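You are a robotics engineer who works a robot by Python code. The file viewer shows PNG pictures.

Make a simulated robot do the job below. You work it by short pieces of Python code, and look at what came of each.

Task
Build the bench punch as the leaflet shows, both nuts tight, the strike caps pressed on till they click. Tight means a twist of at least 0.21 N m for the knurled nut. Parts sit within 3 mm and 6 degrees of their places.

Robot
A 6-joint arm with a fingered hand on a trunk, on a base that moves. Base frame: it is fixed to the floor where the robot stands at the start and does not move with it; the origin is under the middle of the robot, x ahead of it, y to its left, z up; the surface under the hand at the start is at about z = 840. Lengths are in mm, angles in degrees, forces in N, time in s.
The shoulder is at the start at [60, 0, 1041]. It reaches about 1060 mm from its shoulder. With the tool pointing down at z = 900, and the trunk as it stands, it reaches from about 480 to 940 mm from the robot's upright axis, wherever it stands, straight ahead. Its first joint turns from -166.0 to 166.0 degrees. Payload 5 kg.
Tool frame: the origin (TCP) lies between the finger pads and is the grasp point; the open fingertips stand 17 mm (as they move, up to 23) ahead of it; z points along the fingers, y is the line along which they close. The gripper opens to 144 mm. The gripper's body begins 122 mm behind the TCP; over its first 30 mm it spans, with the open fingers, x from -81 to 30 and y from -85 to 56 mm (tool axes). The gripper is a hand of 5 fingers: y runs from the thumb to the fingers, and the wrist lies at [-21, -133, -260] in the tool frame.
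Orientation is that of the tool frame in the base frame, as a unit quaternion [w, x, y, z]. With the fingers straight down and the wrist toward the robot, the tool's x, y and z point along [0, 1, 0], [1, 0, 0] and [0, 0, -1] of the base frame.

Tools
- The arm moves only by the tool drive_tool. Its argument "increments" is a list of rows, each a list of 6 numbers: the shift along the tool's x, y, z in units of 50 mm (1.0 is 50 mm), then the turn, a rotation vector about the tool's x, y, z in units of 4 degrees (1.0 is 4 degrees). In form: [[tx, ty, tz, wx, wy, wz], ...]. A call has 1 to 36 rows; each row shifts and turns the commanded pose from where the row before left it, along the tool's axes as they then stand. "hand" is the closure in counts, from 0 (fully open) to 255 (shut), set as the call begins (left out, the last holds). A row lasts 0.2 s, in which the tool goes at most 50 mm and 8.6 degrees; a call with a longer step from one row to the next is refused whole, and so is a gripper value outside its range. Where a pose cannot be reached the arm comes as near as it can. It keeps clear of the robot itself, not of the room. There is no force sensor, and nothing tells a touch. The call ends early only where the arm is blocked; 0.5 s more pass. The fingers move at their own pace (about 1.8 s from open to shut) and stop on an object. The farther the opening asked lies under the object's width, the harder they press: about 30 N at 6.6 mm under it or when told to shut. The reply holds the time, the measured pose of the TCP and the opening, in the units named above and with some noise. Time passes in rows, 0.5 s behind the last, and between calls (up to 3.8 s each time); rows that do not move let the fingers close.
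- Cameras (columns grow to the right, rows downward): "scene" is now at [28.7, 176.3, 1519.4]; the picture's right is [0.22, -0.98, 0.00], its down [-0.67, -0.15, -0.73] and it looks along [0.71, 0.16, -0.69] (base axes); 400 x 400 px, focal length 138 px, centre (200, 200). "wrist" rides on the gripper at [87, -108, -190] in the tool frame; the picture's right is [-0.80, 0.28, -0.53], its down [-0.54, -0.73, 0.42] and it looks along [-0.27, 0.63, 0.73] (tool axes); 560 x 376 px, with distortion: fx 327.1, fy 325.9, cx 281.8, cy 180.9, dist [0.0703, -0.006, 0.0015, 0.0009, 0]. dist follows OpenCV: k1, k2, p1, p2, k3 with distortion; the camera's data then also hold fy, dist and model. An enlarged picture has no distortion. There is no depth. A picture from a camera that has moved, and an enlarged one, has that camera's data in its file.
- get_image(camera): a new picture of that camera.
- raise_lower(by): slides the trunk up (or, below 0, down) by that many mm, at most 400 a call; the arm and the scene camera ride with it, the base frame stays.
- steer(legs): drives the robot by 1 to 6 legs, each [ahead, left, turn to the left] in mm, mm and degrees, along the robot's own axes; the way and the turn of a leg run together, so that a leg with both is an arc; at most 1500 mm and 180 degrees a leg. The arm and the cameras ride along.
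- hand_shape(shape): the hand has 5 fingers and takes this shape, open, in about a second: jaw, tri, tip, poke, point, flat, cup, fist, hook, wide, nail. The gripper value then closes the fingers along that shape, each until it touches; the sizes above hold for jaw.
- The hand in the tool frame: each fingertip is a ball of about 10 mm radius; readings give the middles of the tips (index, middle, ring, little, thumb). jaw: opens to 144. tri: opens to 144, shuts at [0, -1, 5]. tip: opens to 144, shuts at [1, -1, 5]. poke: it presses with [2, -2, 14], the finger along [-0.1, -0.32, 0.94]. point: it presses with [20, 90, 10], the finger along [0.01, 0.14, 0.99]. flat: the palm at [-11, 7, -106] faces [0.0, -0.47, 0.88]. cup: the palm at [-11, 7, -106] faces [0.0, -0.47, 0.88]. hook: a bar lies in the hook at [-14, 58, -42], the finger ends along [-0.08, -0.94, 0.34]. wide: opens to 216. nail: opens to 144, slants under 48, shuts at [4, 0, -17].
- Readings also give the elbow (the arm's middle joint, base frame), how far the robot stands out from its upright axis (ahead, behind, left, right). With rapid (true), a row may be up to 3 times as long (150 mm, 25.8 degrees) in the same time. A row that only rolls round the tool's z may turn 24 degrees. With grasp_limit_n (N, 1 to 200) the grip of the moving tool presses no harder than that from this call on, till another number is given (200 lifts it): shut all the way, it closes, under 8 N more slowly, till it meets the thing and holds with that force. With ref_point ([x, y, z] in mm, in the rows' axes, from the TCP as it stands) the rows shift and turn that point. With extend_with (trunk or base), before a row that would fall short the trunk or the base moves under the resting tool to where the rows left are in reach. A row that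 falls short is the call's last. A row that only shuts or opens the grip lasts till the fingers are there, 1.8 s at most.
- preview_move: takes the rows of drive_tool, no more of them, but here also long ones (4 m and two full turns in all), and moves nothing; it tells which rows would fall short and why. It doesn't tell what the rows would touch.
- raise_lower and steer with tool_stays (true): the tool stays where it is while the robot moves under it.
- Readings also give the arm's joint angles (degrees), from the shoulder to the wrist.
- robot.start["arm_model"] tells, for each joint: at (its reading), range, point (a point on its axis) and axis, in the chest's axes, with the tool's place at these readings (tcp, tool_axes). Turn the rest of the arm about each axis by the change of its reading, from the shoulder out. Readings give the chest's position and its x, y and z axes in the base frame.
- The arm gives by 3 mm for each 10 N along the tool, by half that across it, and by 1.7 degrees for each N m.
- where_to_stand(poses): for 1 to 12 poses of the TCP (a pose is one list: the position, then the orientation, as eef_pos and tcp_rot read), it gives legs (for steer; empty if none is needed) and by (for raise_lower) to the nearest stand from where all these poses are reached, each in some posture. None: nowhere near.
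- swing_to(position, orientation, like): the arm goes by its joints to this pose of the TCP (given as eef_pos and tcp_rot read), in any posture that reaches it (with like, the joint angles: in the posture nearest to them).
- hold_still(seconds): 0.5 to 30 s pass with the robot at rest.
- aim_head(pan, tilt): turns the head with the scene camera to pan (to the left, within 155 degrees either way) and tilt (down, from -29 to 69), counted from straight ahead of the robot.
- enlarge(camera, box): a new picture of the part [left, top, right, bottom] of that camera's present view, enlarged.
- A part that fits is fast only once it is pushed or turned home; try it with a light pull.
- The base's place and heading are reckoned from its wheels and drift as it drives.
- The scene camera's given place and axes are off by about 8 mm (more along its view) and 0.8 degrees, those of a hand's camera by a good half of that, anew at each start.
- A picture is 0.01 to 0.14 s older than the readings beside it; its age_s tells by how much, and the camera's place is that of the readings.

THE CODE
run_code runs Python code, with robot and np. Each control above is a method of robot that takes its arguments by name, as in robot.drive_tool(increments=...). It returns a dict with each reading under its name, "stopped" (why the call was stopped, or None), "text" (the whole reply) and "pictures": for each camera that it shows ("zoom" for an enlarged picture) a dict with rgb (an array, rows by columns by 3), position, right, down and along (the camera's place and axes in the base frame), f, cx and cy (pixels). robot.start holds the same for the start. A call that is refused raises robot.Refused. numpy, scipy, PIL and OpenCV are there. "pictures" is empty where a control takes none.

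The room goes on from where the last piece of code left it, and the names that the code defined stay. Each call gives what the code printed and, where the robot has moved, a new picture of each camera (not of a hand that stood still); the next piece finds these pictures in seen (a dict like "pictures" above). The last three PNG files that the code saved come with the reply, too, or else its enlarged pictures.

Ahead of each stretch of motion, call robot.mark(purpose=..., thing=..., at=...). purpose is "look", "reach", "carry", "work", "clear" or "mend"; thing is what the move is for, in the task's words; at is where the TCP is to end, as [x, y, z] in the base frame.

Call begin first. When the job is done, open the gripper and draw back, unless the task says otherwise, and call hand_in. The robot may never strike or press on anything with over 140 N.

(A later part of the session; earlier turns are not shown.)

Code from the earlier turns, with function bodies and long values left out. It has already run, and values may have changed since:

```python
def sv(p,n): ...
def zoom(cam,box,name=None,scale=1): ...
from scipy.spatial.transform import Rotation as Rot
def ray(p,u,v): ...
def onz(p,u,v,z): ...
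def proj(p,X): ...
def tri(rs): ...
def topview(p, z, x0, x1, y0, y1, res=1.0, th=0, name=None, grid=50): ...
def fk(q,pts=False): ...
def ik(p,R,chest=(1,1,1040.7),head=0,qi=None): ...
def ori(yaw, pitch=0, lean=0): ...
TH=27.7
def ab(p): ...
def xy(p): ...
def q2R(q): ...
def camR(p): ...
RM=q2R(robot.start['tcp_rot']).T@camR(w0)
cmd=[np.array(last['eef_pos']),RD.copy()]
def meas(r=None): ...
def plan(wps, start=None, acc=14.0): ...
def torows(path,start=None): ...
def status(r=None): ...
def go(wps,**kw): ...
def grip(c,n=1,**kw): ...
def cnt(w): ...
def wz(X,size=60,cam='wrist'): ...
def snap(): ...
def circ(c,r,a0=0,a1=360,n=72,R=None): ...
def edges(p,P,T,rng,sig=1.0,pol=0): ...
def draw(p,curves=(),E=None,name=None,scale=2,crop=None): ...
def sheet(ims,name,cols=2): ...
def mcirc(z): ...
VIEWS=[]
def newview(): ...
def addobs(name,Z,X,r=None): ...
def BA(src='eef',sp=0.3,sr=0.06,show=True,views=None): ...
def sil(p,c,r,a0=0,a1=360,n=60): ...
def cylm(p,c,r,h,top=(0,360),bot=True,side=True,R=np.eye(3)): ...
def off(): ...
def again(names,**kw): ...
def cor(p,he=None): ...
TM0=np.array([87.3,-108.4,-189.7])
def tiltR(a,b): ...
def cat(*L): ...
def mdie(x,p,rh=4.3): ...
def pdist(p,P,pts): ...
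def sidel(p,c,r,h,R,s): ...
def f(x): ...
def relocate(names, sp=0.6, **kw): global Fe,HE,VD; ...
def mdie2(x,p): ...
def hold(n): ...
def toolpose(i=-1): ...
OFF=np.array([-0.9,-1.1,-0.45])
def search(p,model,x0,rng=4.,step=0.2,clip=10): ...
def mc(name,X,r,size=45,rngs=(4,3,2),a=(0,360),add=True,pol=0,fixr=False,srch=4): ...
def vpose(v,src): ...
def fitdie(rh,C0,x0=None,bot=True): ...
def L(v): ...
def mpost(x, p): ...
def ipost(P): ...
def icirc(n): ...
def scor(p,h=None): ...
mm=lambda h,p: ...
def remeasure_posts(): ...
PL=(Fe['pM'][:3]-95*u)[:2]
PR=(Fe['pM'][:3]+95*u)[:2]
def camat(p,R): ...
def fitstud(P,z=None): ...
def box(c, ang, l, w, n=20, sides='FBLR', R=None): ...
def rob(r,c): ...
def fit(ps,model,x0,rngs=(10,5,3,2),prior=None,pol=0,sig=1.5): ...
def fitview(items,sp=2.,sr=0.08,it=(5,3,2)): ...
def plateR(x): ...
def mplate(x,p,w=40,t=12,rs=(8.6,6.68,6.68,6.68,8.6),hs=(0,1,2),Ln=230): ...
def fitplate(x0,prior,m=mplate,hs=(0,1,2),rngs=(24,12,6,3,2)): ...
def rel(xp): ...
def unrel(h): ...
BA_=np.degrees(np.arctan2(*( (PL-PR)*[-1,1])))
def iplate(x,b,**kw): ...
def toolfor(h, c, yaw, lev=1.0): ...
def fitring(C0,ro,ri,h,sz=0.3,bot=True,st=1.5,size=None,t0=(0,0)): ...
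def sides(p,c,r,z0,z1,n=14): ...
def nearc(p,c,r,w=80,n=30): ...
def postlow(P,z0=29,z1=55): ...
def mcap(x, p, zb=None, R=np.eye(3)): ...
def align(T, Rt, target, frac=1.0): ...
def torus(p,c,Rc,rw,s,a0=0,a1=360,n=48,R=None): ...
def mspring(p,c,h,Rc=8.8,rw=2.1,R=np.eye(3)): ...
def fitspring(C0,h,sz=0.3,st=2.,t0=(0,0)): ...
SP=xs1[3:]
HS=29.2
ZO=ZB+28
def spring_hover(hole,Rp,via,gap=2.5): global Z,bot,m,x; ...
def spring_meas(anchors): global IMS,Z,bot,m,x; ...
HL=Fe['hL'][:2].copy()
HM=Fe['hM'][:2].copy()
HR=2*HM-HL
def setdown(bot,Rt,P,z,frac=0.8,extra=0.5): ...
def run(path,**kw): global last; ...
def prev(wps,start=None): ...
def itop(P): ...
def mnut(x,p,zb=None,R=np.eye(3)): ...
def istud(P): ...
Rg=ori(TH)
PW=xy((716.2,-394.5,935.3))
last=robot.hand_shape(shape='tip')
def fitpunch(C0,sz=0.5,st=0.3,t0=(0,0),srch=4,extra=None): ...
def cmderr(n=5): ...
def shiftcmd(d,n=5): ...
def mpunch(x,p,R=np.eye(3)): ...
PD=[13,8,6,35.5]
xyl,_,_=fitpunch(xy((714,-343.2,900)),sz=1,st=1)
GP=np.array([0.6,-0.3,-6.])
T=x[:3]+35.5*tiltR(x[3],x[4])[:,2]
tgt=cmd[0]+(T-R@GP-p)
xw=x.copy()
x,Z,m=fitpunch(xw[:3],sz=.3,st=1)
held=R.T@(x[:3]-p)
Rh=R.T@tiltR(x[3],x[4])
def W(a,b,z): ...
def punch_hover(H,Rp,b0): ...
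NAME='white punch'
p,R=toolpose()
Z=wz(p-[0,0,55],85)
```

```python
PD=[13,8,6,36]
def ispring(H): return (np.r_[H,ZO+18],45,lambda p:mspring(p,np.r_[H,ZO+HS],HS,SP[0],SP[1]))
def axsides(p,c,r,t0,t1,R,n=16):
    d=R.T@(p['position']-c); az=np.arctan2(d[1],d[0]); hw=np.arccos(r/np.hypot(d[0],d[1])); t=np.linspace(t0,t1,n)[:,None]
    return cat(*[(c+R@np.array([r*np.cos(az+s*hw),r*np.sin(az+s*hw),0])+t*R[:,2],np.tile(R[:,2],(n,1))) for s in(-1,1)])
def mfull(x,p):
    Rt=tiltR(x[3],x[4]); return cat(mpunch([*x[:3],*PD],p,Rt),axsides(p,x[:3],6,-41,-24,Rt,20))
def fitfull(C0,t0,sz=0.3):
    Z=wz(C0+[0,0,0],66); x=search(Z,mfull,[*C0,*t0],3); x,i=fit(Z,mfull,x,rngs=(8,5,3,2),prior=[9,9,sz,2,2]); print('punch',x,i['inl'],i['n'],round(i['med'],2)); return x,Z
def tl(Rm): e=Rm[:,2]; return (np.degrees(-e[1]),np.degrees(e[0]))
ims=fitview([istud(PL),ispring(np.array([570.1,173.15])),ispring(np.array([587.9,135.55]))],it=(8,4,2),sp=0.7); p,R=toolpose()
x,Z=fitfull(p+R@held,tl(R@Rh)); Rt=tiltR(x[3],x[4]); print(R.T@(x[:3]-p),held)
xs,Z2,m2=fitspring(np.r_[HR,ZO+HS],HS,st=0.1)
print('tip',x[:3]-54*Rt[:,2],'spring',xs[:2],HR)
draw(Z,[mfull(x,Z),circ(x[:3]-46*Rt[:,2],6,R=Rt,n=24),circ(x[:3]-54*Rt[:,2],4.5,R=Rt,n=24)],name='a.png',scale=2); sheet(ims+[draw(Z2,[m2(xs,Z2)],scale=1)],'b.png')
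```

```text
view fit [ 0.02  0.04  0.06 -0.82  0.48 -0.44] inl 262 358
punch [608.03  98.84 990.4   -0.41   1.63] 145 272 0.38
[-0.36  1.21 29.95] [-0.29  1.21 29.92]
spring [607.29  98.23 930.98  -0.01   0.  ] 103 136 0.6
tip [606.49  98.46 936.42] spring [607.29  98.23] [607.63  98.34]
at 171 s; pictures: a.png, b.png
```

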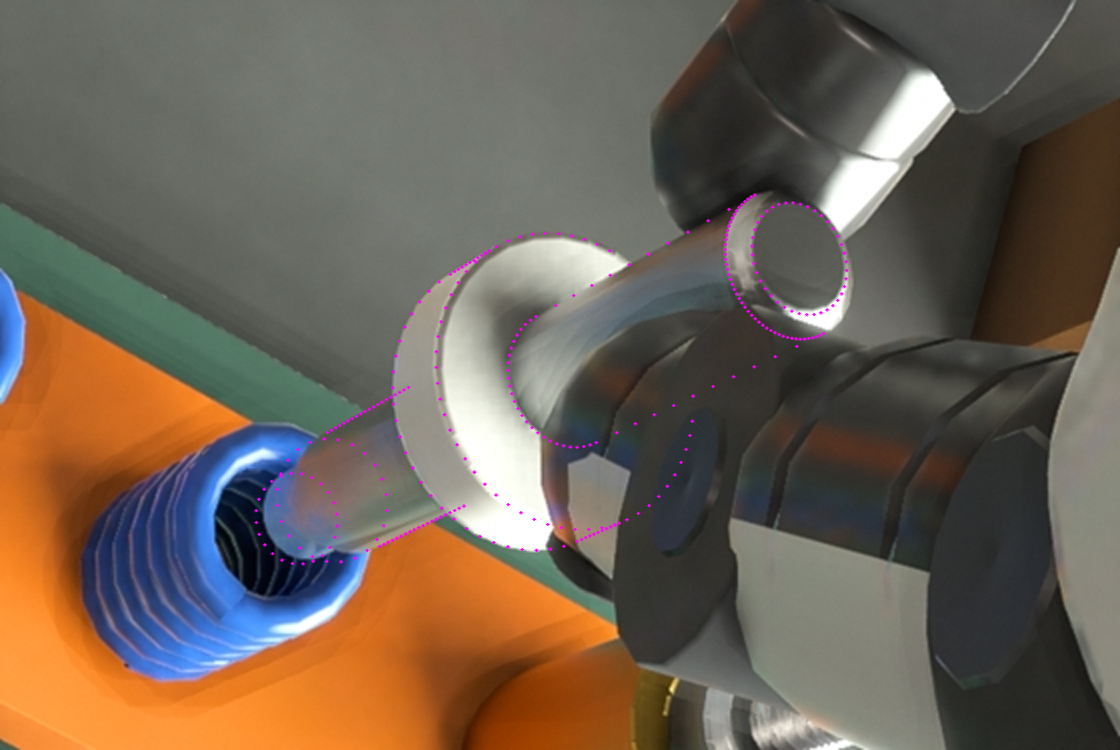

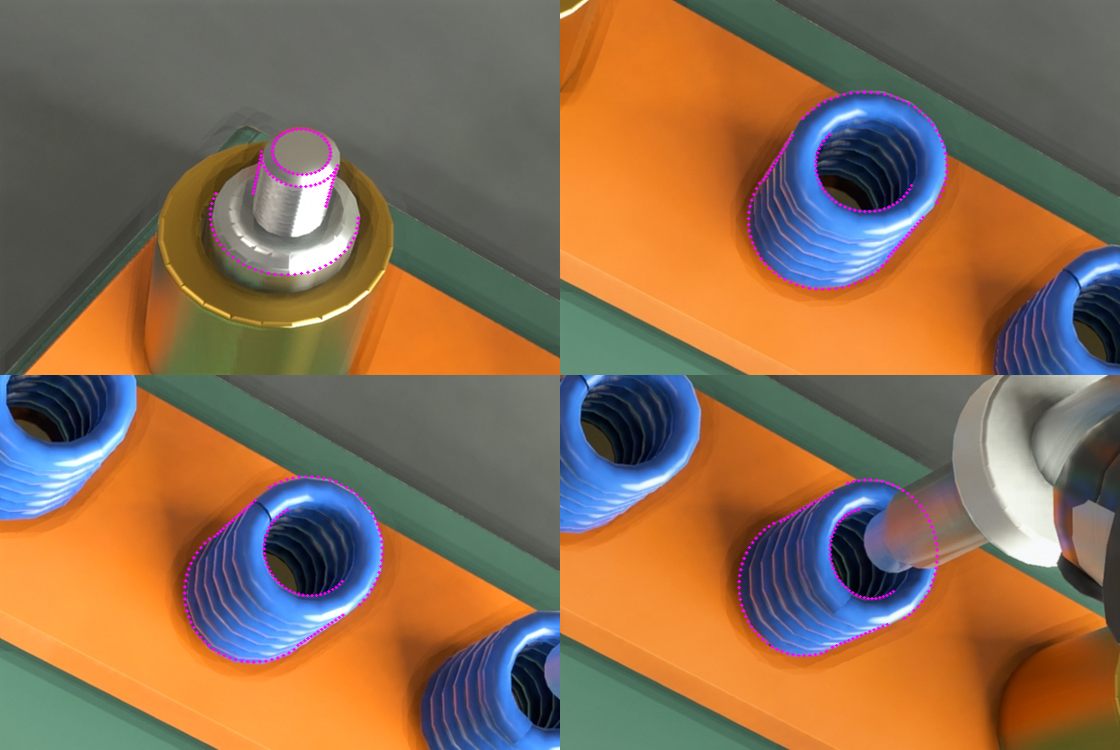

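```python
def punch_insert(x,P,dz):
    t1,Rp=align(x[:3],tiltR(x[3],x[4]),np.r_[P,x[2]]); print(t1-cmd[0])
    go([(t1-[0,0,1.5],Rp,4,0),(t1-[0,0,dz],Rp,5)])
    newview()
held=R.T@(x[:3]-p); Rh=R.T@Rt
punch_insert(x,(xs[:2]+HR)/2,28)
ims=fitview([istud(PL),ispring(np.array([570.1,173.15])),ispring(np.array([587.9,135.55]))],it=(8,4,2),sp=0.7); p,R=toolpose()
def mtop(x,p): return mpunch([*x[:3],*PD],p,tiltR(x[3],x[4]))
x,Z,m=fitpunch(p+R@held,sz=.3,st=2,t0=tl(R@Rh),srch=2); print(R.T@(x[:3]-p),held,p-cmd[0]-OFF,HR)
draw(wz(p-[0,0,40],85),[m(x,Z)],name='a.png',scale=1.6); draw(wz(p-[0,0,50],60,'scene'),[],name='b.png',scale=2);
```

```text
[-1.42 -0.77 -0.05]
t 173.2 pos [607.4  97.4 994.4] meas-cmd [-0.5  -1.19  1.18] rot [-0.   -0.36  0.14] w 10.0 stop None
view 59 cam in tool [  87.63 -108.93 -188.59] drot [0.05 0.11 0.01]
view fit [-0.02 -0.04  0.08 -0.2   0.26  0.67] inl 298 394
punch [609.    98.17 964.02  -0.74   0.55] 90 232 1.04
[-0.49  0.98 29.98] [-0.36  1.21 29.95] [-0.1   0.42  1.17] [607.63  98.34]
at 173 s; pictures: scene, wrist, a.png, b.png
```

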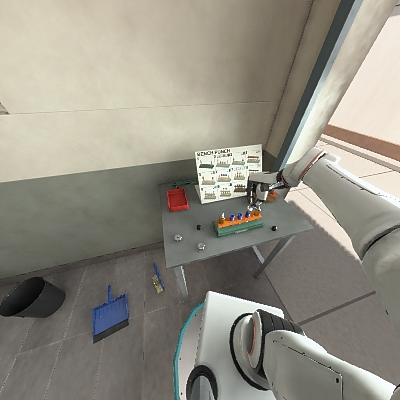

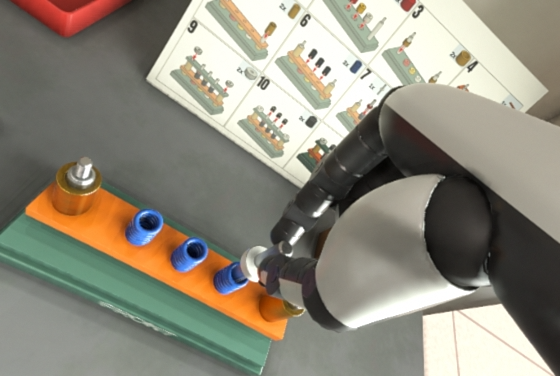

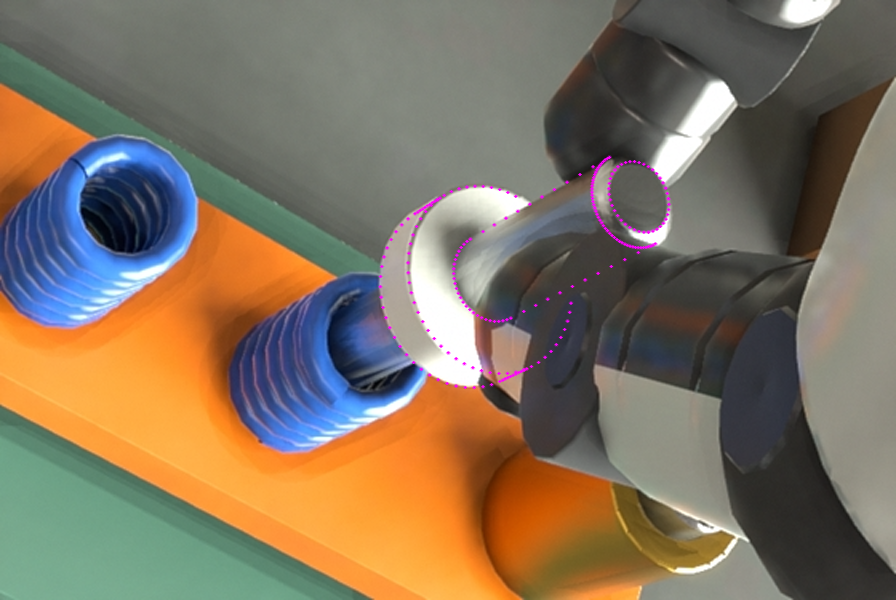

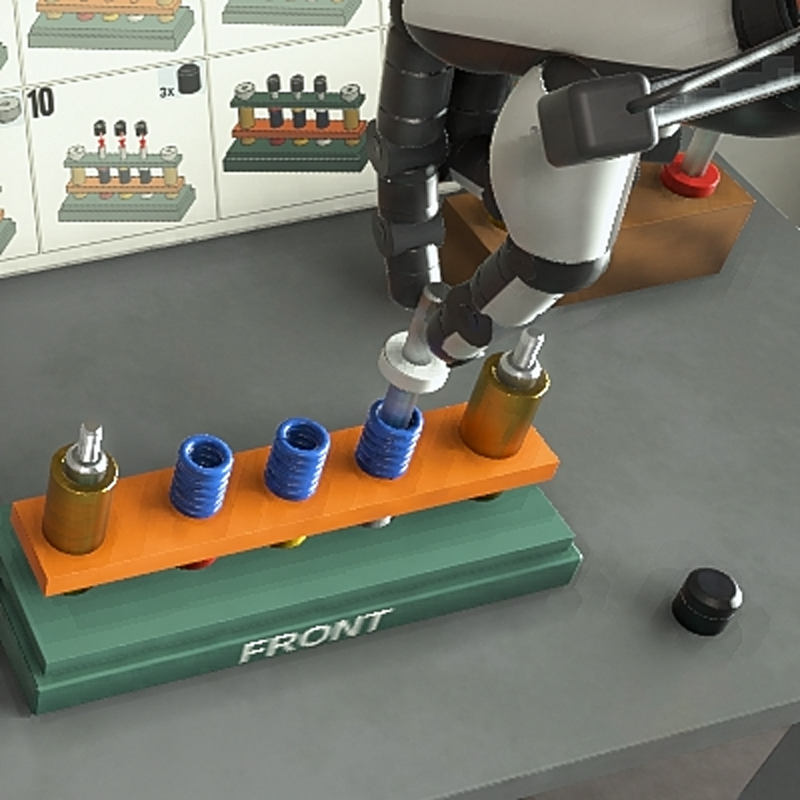

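```python
C0=p+R@held; Z=wz(C0,66)
def mf2(x,p): Rt=tiltR(x[3],x[4]); return cat(mpunch([*x[:3],*PD],p,Rt),axsides(p,x[:3],6,-33,-24,Rt,12))
x,i=fit(Z,mf2,[*C0,*tl(R@Rh)],rngs=(4,3,2),prior=[9,9,.2,1,1]); print(x,i['inl'],i['med'])
xs,Z2,m2=fitspring(np.r_[HR,ZO+HS],HS,st=0.1)
sheet([draw(Z,[mf2(x,Z)],scale=1),draw(Z2,[m2(xs,Z2)],scale=1)],'b.png')
sh=x[:3]-46*tiltR(x[3],x[4])[:,2]; d=np.r_[HR-(sh[:2]+x[:2])/2,0]; print(sh,d); dz=x[2]-(ZO+HS+8)+0.3
go([(cmd[0]+d*0.8-[0,0,3],None,4,0),(cmd[0]+d*0.8-[0,0,dz],None,4)])
newview(); ims=fitview([istud(PL),ispring(np.array([570.1,173.15])),ispring(np.array([587.9,135.55]))],it=(8,4,2),sp=0.7); p,R=toolpose()
x,Z,m=fitpunch(p+R@held,sz=.3,st=2,t0=tl(R@Rh),srch=2); print(R.T@(x[:3]-p),held,p-cmd[0]-OFF,HR,x[2]-ZO)
draw(wz(p-[0,0,40],85),[m(x,Z)],name='a.png',scale=1.6); draw(wz(p-[0,0,50],60,'scene'),[],name='c.png',scale=2);
```

```text
[608.99  98.41 964.04   0.02   0.08] 134 0.4496209824990068
spring [607.3   98.23 930.97   0.     0.01] 100 136 0.58
[608.93  98.42 918.04] [-1.33 -0.08  0.  ]
t 175.6 pos [606.   97.7 968.2] meas-cmd [-0.83 -0.83  0.38] rot [-0.   -0.36  0.14] w 10.0 stop None
view 60 cam in tool [  86.43 -107.48 -189.73] drot [-0.06  0.01  0.16]
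view fit [ 0.02  0.02  0.   -0.54  0.44  0.58] inl 283 396
punch [608.17  97.8  938.4   -1.46  -0.09] 96 232 0.85
[-1.04  1.06 29.98] [-0.36  1.21 29.95] [-0.21  0.6   0.94] [607.63  98.34] 36.66627821228542
at 176 s; pictures: scene, wrist, b.png, a.png, c.png
```

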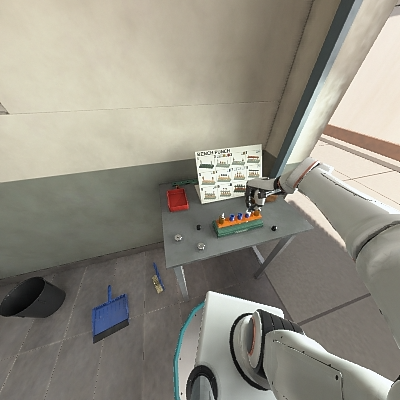

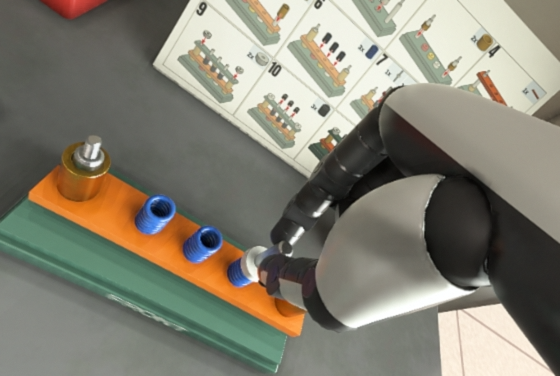

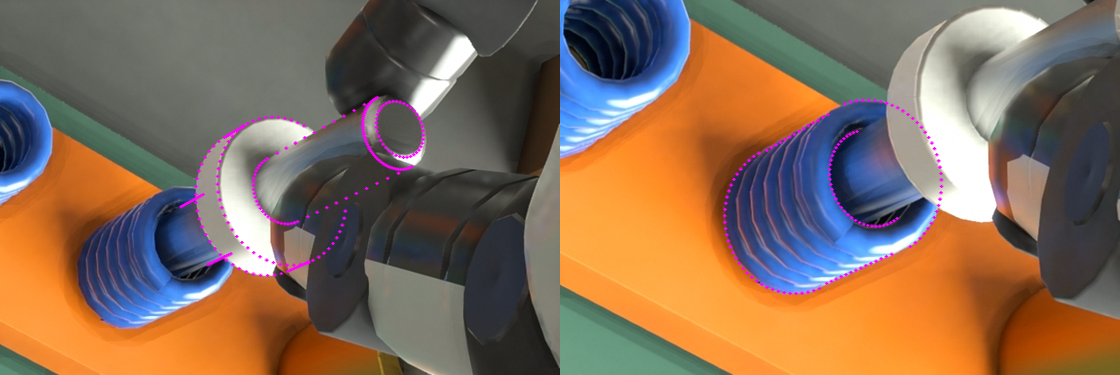

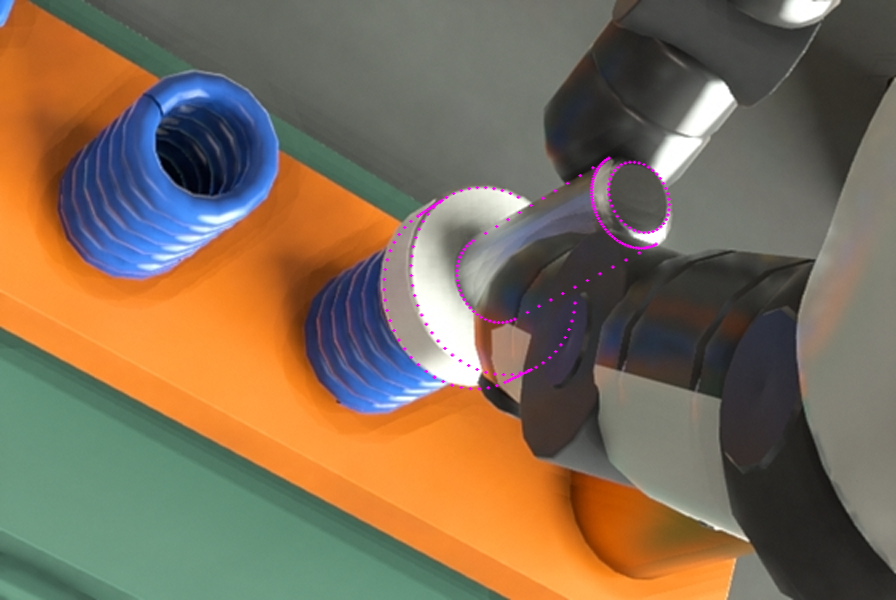

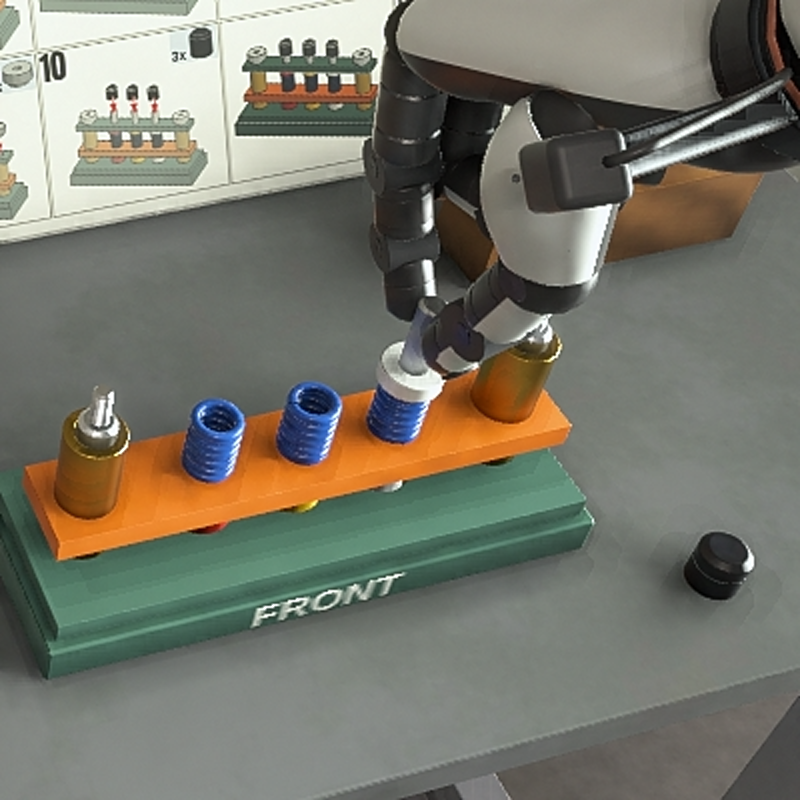

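```python
robot.mark(purpose='clear',thing='white punch',at=L([*cmd[0][:2],1000]))
grip(cnt(28),2)
def fitpunch(C0,sz=0.5,st=0.3,t0=(0,0),srch=4,rngs=(5,3,2)):
    Z=wz(C0+[0,0,8],62)
    m=lambda x,p:mpunch([*x[:3],*PD],p,tiltR(x[3],x[4]))
    x=search(Z,m,[*C0,*t0],srch) if srch else np.r_[C0,t0]; x,i=fit(Z,m,x,rngs=rngs,prior=[9,9,sz,st,st]); print('punch',x,i['inl'],i['n'],round(i['med'],2)); return x,Z,m
def to_punch(C):
    global x,Z,m,p,R
    tgt=C+[0,0,36]-Rg@GP-OFF-[0,0,0.8]
    robot.mark(purpose='reach',thing=NAME,at=L(tgt))
    go([(np.r_[cmd[0][:2],1005],Rg,30,12),(np.r_[tgt[:2],985],Rg,45,25),(tgt+[0,0,22],Rg,25,0),(tgt,Rg,12)])
    newview(); p,R=toolpose(); x,Z,m=fitpunch(C,sz=.3,st=.7); print('top in tool',R.T@(x[:3]+36*tiltR(x[3],x[4])[:,2]-p),last['fingertips'])
NAME='yellow punch'; to_punch(np.array([792.1,28.0,900.]))
draw(Z,[m(x,Z)],name='a.png',scale=1.5); draw(wz(np.r_[HM,930],60,'scene'),[],name='b.png',scale=2);
```

```text
t 177.4 pos [606.   97.6 968.6] meas-cmd [-0.83 -0.93  0.78] rot [-0.   -0.36  0.14] w 27.7 stop None
t 180.6 pos [794.7  28.5 932.1] meas-cmd [ 1.16 -0.21  2.45] rot [-0.12 -0.2   0.14] w 27.7 stop None
view 61 cam in tool [  87.12 -110.57 -188.93] drot [0.14 0.12 0.12]
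punch [792.18  27.18 899.99   0.03   0.25] 156 232 0.37
top in tool [-0.36 -0.96 -5.68] [[0.9, 24.3, 6.6], [-12.4, -5.1, -67.9], [-35.6, -9.8, -78.7], [-52.0, -11.7, -88.8], [0.1, -25.4, 3.6]]
at 181 s; pictures: scene, wrist, a.png, b.png
```

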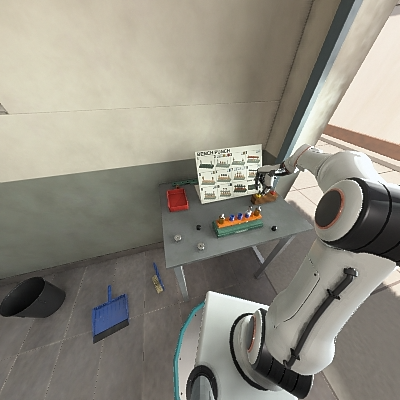

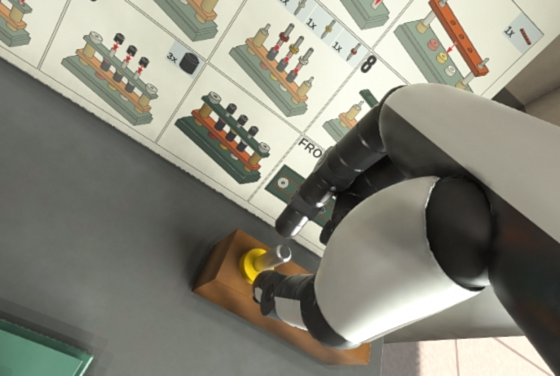

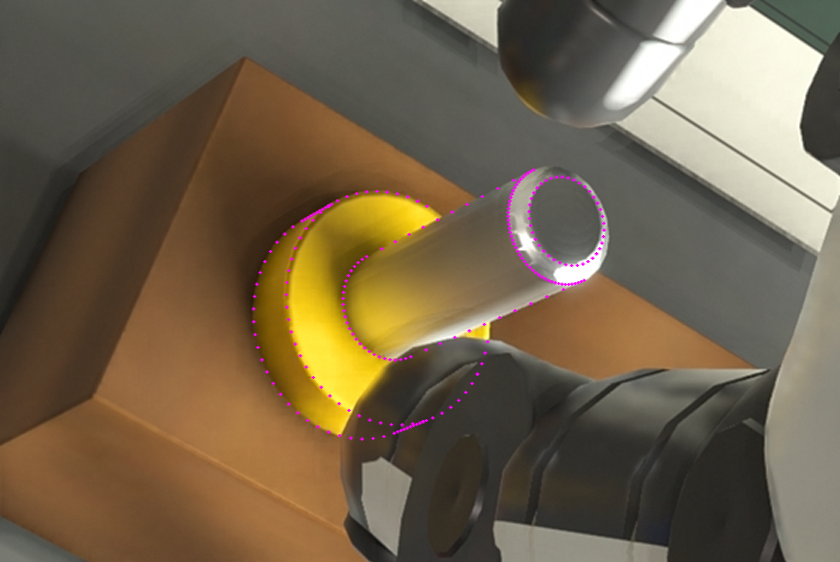

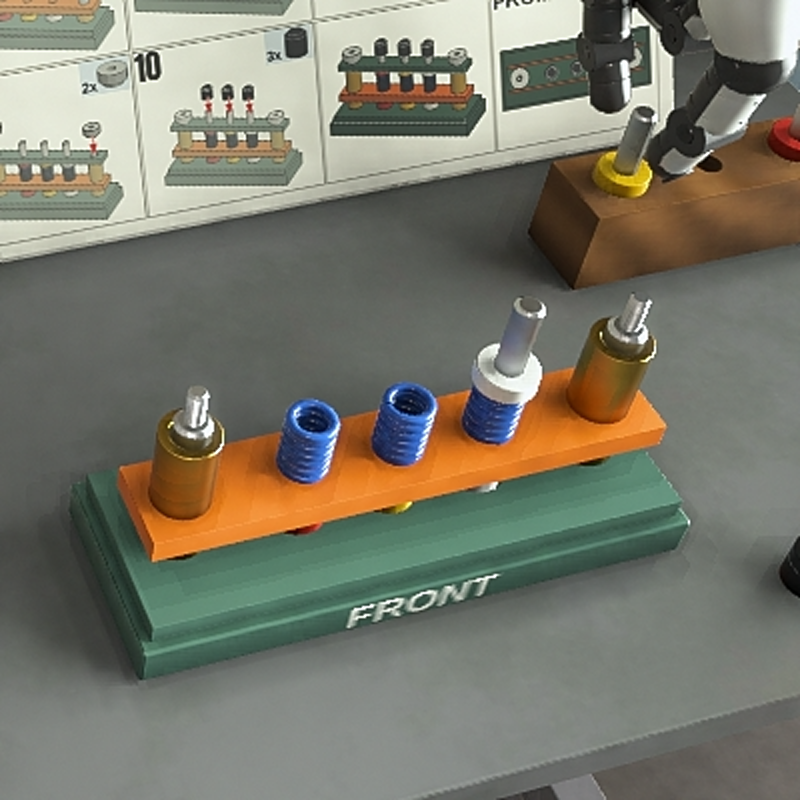

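```python
def pinch_and_hover(H,anch):
    global x,Z,held,Rh,xs,p,R
    e=R.T@(x[:3]+36*tiltR(x[3],x[4])[:,2]-p)-GP; e[2]=0
    run([(cmd[0]+R@e,cmd[1])]*5,hand=255,grasp_limit_n=9); print(last['fingertips'])
    newview(); p,R=toolpose(); x,Z,m=fitpunch(x[:3],sz=.3,st=1.5,srch=1.5); held=R.T@(x[:3]-p); Rh=R.T@tiltR(x[3],x[4]); print(held); im=draw(Z,[m(x,Z)],scale=1)
    assert 6<last['width']<14
    punch_hover(H,Rg,0)
    ims=fitview(anch,it=(8,4,2),sp=0.7); p,R=toolpose()
    x,Z=fitfull(p+R@held,tl(R@Rh)); Rt=tiltR(x[3],x[4]); print(R.T@(x[:3]-p),held,p-cmd[0]-OFF); held=R.T@(x[:3]-p); Rh=R.T@Rt
    xs,Z2,m2=fitspring(np.r_[H,ZO+HS],HS,st=0.1); print('tip',x[:3]-54*Rt[:,2],'spring',xs[:2],H)
    draw(Z,[mfull(x,Z),circ(x[:3]-46*Rt[:,2],6,R=Rt,n=24),circ(x[:3]-54*Rt[:,2],3.3,R=Rt,n=24)],name='a.png',scale=2); sheet([im]+ims+[draw(Z2,[m2(xs,Z2)],scale=1)],'b.png')
ANC=[istud(PL),ispring(np.array([570.1,173.15]))]
pinch_and_hover(HM,ANC)
```

```text
t 182.1 pos [793.8  28.  930.6] meas-cmd [0.38 0.45 0.95] rot [ 0.04 -0.16  0.14] w 8.9 stop None
[[2.0, 11.9, 6.1], [-10.7, -6.1, -72.9], [-34.4, -10.1, -84.4], [-51.2, -9.9, -93.2], [-0.4, -16.5, 3.5]]
view 62 cam in tool [  86.99 -109.42 -189.26] drot [-0.02  0.1   0.07]
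punch [792.03  26.83 899.94  -0.28   0.63] 118 232 0.5
[ 0.21 -0.84 29.75]
t 186.3 pos [ 590.6  136.5 1021.5] meas-cmd [-0.18 -0.75  0.36] rot [-0.08 -0.35  0.14] w 8.8 stop None
view 63 cam in tool [  87.37 -109.27 -190.39] drot [ 0.01  0.25 -0.03]
view fit [-0.01 -0.02  0.02 -0.38  0.34  0.69] inl 215 255
punch [588.33 136.41 992.08  -0.37   1.17] 165 272 0.27
[ 0.44 -1.11 29.78] [ 0.21 -0.84 29.75] [-0.43  0.42  1.18]
spring [587.44 135.38 931.03  -0.02   0.02] 98 136 0.63
tip [587.23 136.06 938.09] spring [587.44 135.38] [588.39 135.67]
at 186 s; pictures: scene, wrist, a.png, b.png
```

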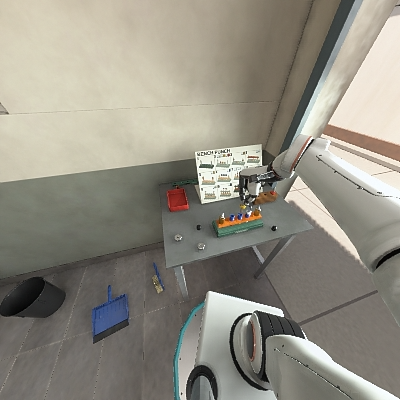

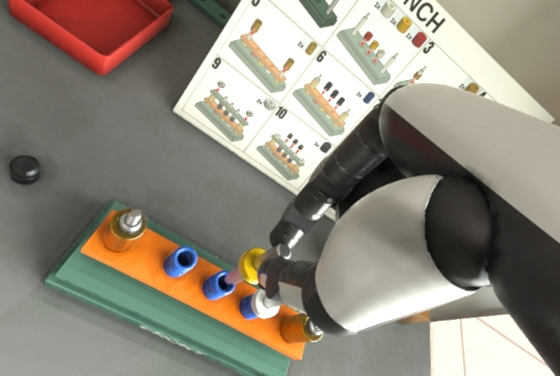

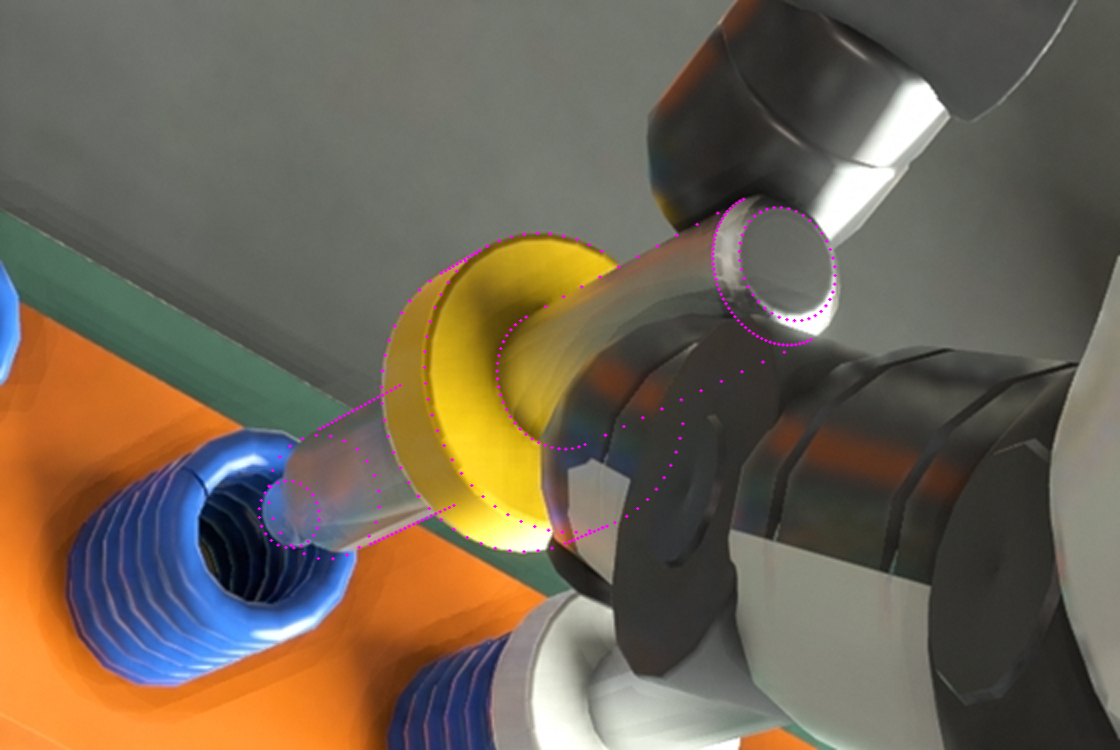

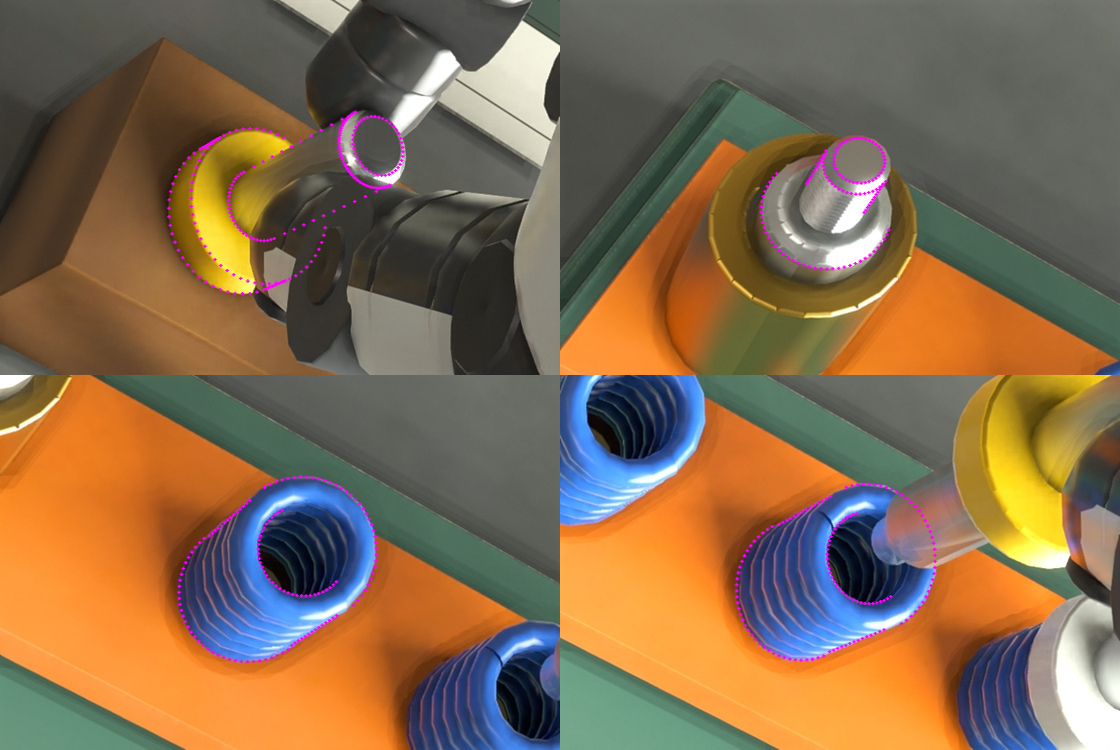

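```python
def punch_down(H,anch,dsp):
    global x,p,R
    punch_insert(x,xs[:2]+0.3*dsp,28)
    fitview(anch,it=(8,4,2),sp=0.7); p,R=toolpose(); C0=p+R@held; Z=wz(C0,66)
    x,i=fit(Z,mf2,[*C0,*tl(R@Rh)],rngs=(4,3,2),prior=[9,9,.2,1,1]); print(x,i['inl'],i['med'])
    xs2_,Z2,m2=fitspring(np.r_[xs[:2],ZO+HS],HS,st=0.1); i1=draw(Z,[mf2(x,Z)],scale=1)
    Hh=(H+xs2_[:2]+dsp)/2; sh=x[:3]-46*tiltR(x[3],x[4])[:,2]; d=np.r_[Hh-(sh[:2]+x[:2])/2,0]; print(sh,d,R.T@(x[:3]-p)); dz=x[2]-(ZO+HS+8)+0.5
    assert np.linalg.norm(d)<2.2 and abs(x[3])<2.5 and abs(x[4])<2.5
    go([(cmd[0]+d*0.9-[0,0,3],None,4,0),(cmd[0]+d*0.9-[0,0,dz],None,4)])
    newview(); fitview(anch,it=(8,4,2),sp=0.7); p,R=toolpose()
    x,Z,m=fitpunch(p+R@held,sz=.3,st=2,t0=tl(R@Rh),srch=0); print(R.T@(x[:3]-p),held,p-cmd[0]-OFF,H,x[2]-ZO)
    sheet([i1,draw(Z,[m(x,Z)],scale=1),draw(wz(p-[0,0,50],60,'scene'),[],scale=1.4)],'a.png')
punch_down(HM,ANC,np.array([0.5,0.13]))
```

```text
[-1.35 -1.18  0.02]
t 188.4 pos [588.9 134.5 993.4] meas-cmd [-0.53 -1.57  0.25] rot [ 0.14 -0.21  0.2 ] w 8.6 stop None
view 64 cam in tool [  87.19 -107.91 -190.4 ] drot [-0.01  0.11 -0.01]
view fit [-0.02  0.01 -0.01 -0.44 -0.04  0.47] inl 206 255
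[587.63 134.99 963.81   0.01   0.04] 142 0.3248195684060289
spring [587.48 135.24 930.95   0.    -0.01] 85 136 0.53
[587.6  135.   917.81] [0.57 0.53 0.  ] [ 0.7  -1.09 29.81]
t 190.1 pos [590.9 135.6 968.7] meas-cmd [ 0.95 -0.95  0.92] rot [ 0.04 -0.15  0.2 ] w 8.6 stop None
view 65 cam in tool [  87.34 -109.3  -190.23] drot [0.1  0.1  0.06]
view fit [-0.03 -0.   -0.02 -0.38 -0.17  0.91] inl 202 256
punch [588.6  135.63 939.15   0.09   0.08] 119 232 0.37
[ 0.75 -1.06 29.84] [ 0.44 -1.11 29.78] [ 0.21 -0.23  1.68] [588.39 135.67] 37.41166213201734
at 190 s; pictures: scene, wrist, a.png
```

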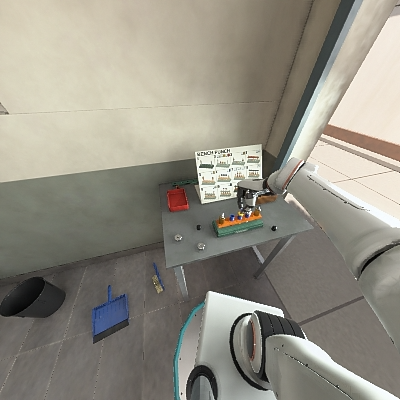

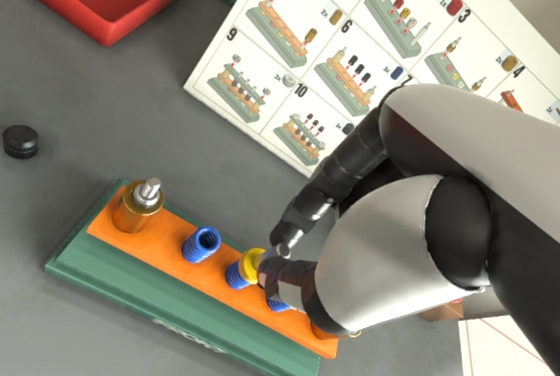

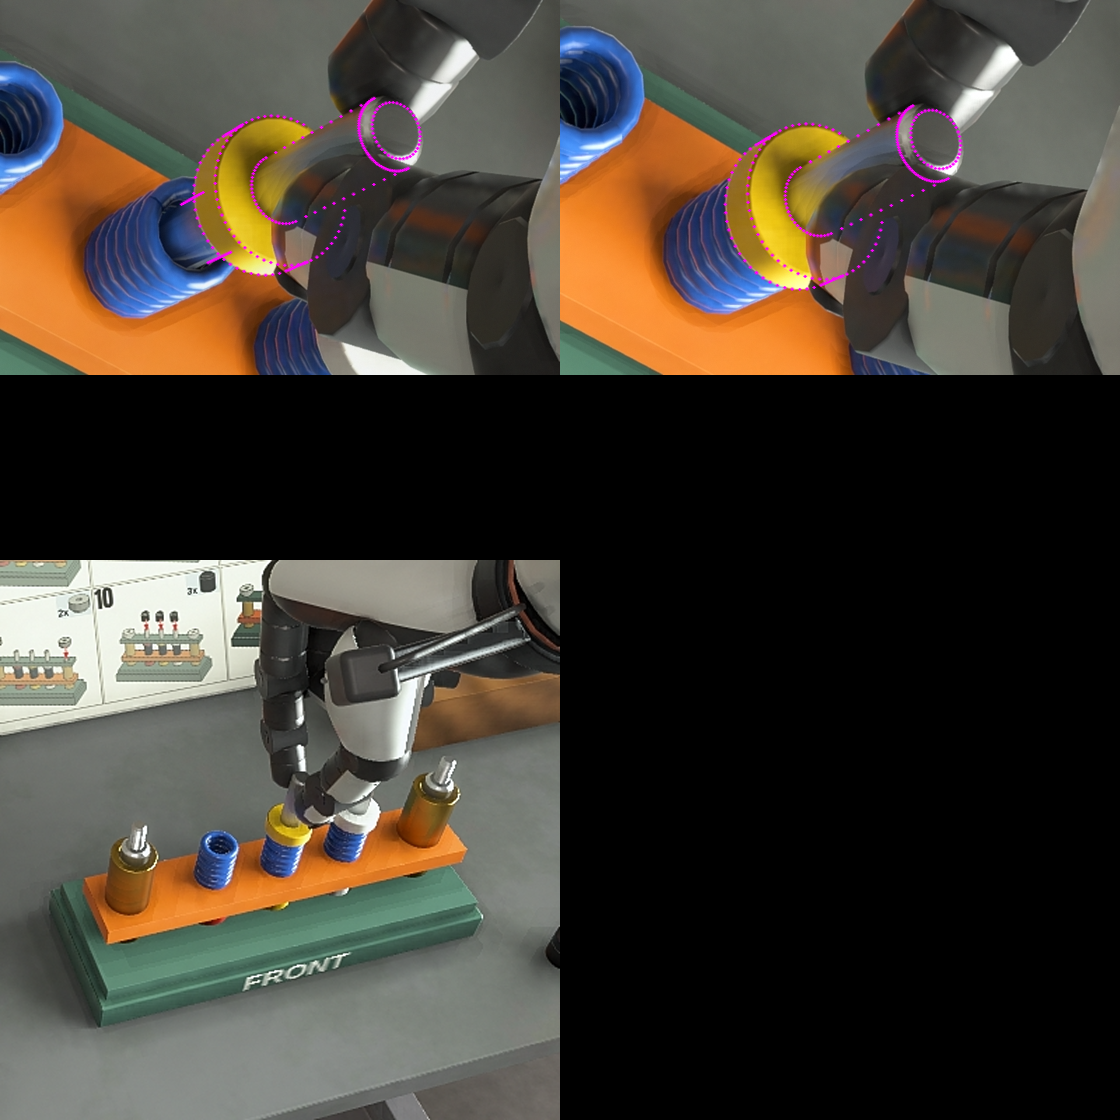

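```python
robot.mark(purpose='clear',thing='yellow punch',at=L([*cmd[0][:2],1005]))
grip(cnt(28),2)
NAME='red punch'; to_punch(W(714.0,-444.2,900.))
draw(Z,[m(x,Z)],name='a.png',scale=1.5); draw(wz(np.r_[HM,930],60,'scene'),[],name='b.png',scale=2);
```

```text
t 191.8 pos [590.7 135.6 969.1] meas-cmd [ 0.75 -0.95  1.32] rot [ 0.14 -0.21  0.2 ] w 29.8 stop None
t 195.5 pos [842.7 -60.1 931.2] meas-cmd [2.6  0.59 1.55] rot [ 0.18 -0.37  0.29] w 29.8 stop None
view 66 cam in tool [  87.87 -109.09 -189.32] drot [-0.03  0.06 -0.11]
punch [838.29 -61.97 899.99  -0.08   0.16] 138 232 0.43
top in tool [ 0.22 -2.36 -5.95] [[0.4, 23.9, 6.1], [-11.6, -4.1, -67.7], [-35.1, -10.3, -78.7], [-51.0, -12.2, -87.8], [1.7, -25.8, 4.2]]
at 196 s; pictures: scene, wrist, a.png, b.png
```

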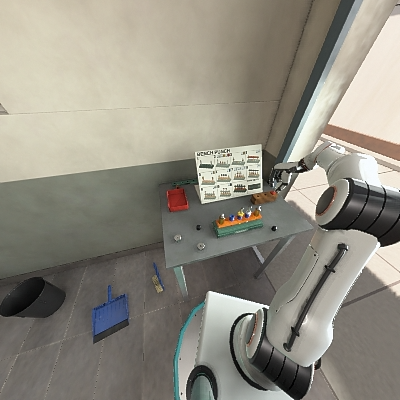

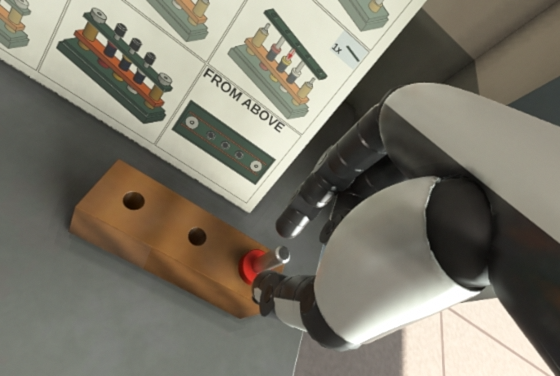

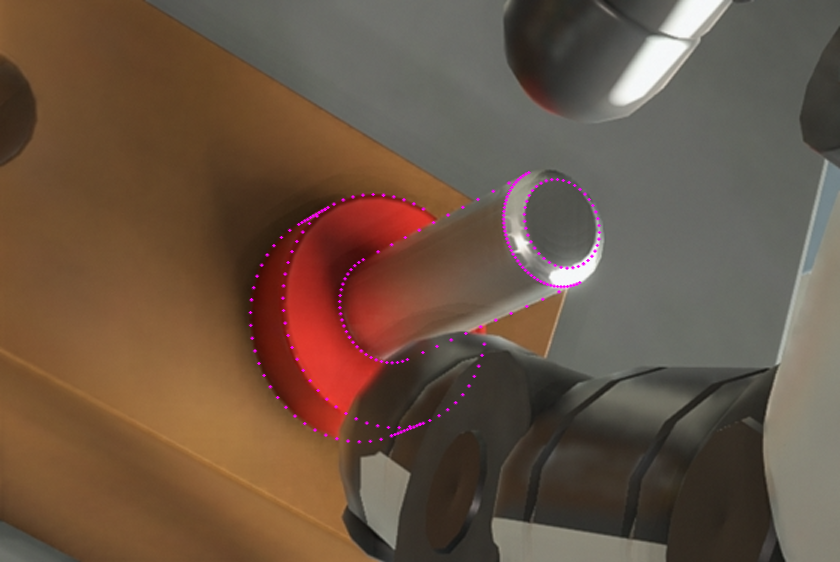

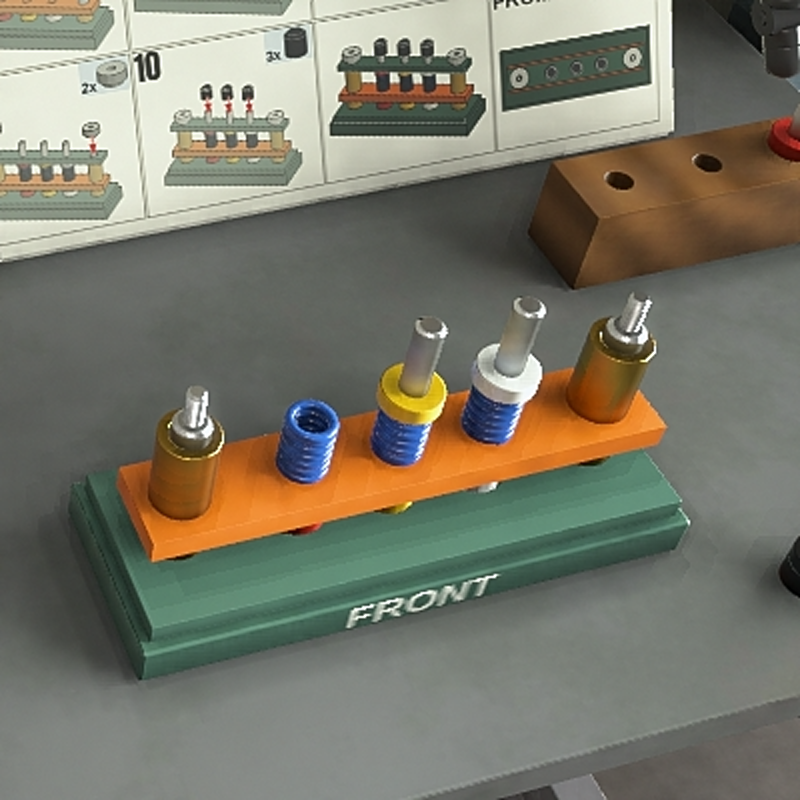

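```python
def go(wps,**kw):
    path=plan(wps); rows=torows(path)
    if len(rows)<=36:
        t=robot.preview_move(increments=rows)['text']
        if 'every row is in reach' not in t: print(t); raise RuntimeError('preview')
    return run(path,**kw)
ANC=[istud(PL),(np.r_[PL,ZO+10],70,lambda p:box(np.r_[HM,ZO]+Rot.from_euler('z',BA_,degrees=True).apply([0,75,0]),BA_,80,40,n=16,sides='FL'))]
pinch_and_hover(HL,ANC[:1]+[istud(PR)])
```

```text
t 197.0 pos [839.7 -62.4 931.1] meas-cmd [ 1.25 -0.42  1.46] rot [ 0.18 -0.37  0.29] w 9.3 stop None
[[1.4, 12.3, 5.4], [-12.0, -4.9, -71.0], [-35.5, -9.5, -83.0], [-51.4, -11.2, -91.2], [0.0, -16.3, 3.8]]
view 67 cam in tool [  88.83 -108.13 -189.21] drot [-0.    0.03 -0.05]
punch [837.52 -61.42 899.95  -0.13   0.1 ] 133 232 0.44
[ 1.24 -0.59 30.02]
t 202.0 pos [ 571.3  172.6 1021.9] meas-cmd [-0.27 -0.97  0.5 ] rot [0.06 0.1  0.2 ] w 8.5 stop None
view 68 cam in tool [  87.13 -109.03 -189.24] drot [-0.19 -0.07  0.  ]
view fit [ 0.08  0.05 -0.11 -0.36  0.52 -0.21] inl 215 243
punch [568.93 173.87 990.95  -0.69   1.38] 159 272 0.33
[ 1.64 -0.65 30.04] [ 1.24 -0.59 30.02] [-0.35  0.28  0.03]
spring [569.97 173.22 930.97  -0.     0.02] 97 136 0.38
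tip [567.63 173.22 936.97] spring [569.97 173.22] [569.15 173.01]
at 202 s; pictures: scene, wrist, a.png, b.png
```

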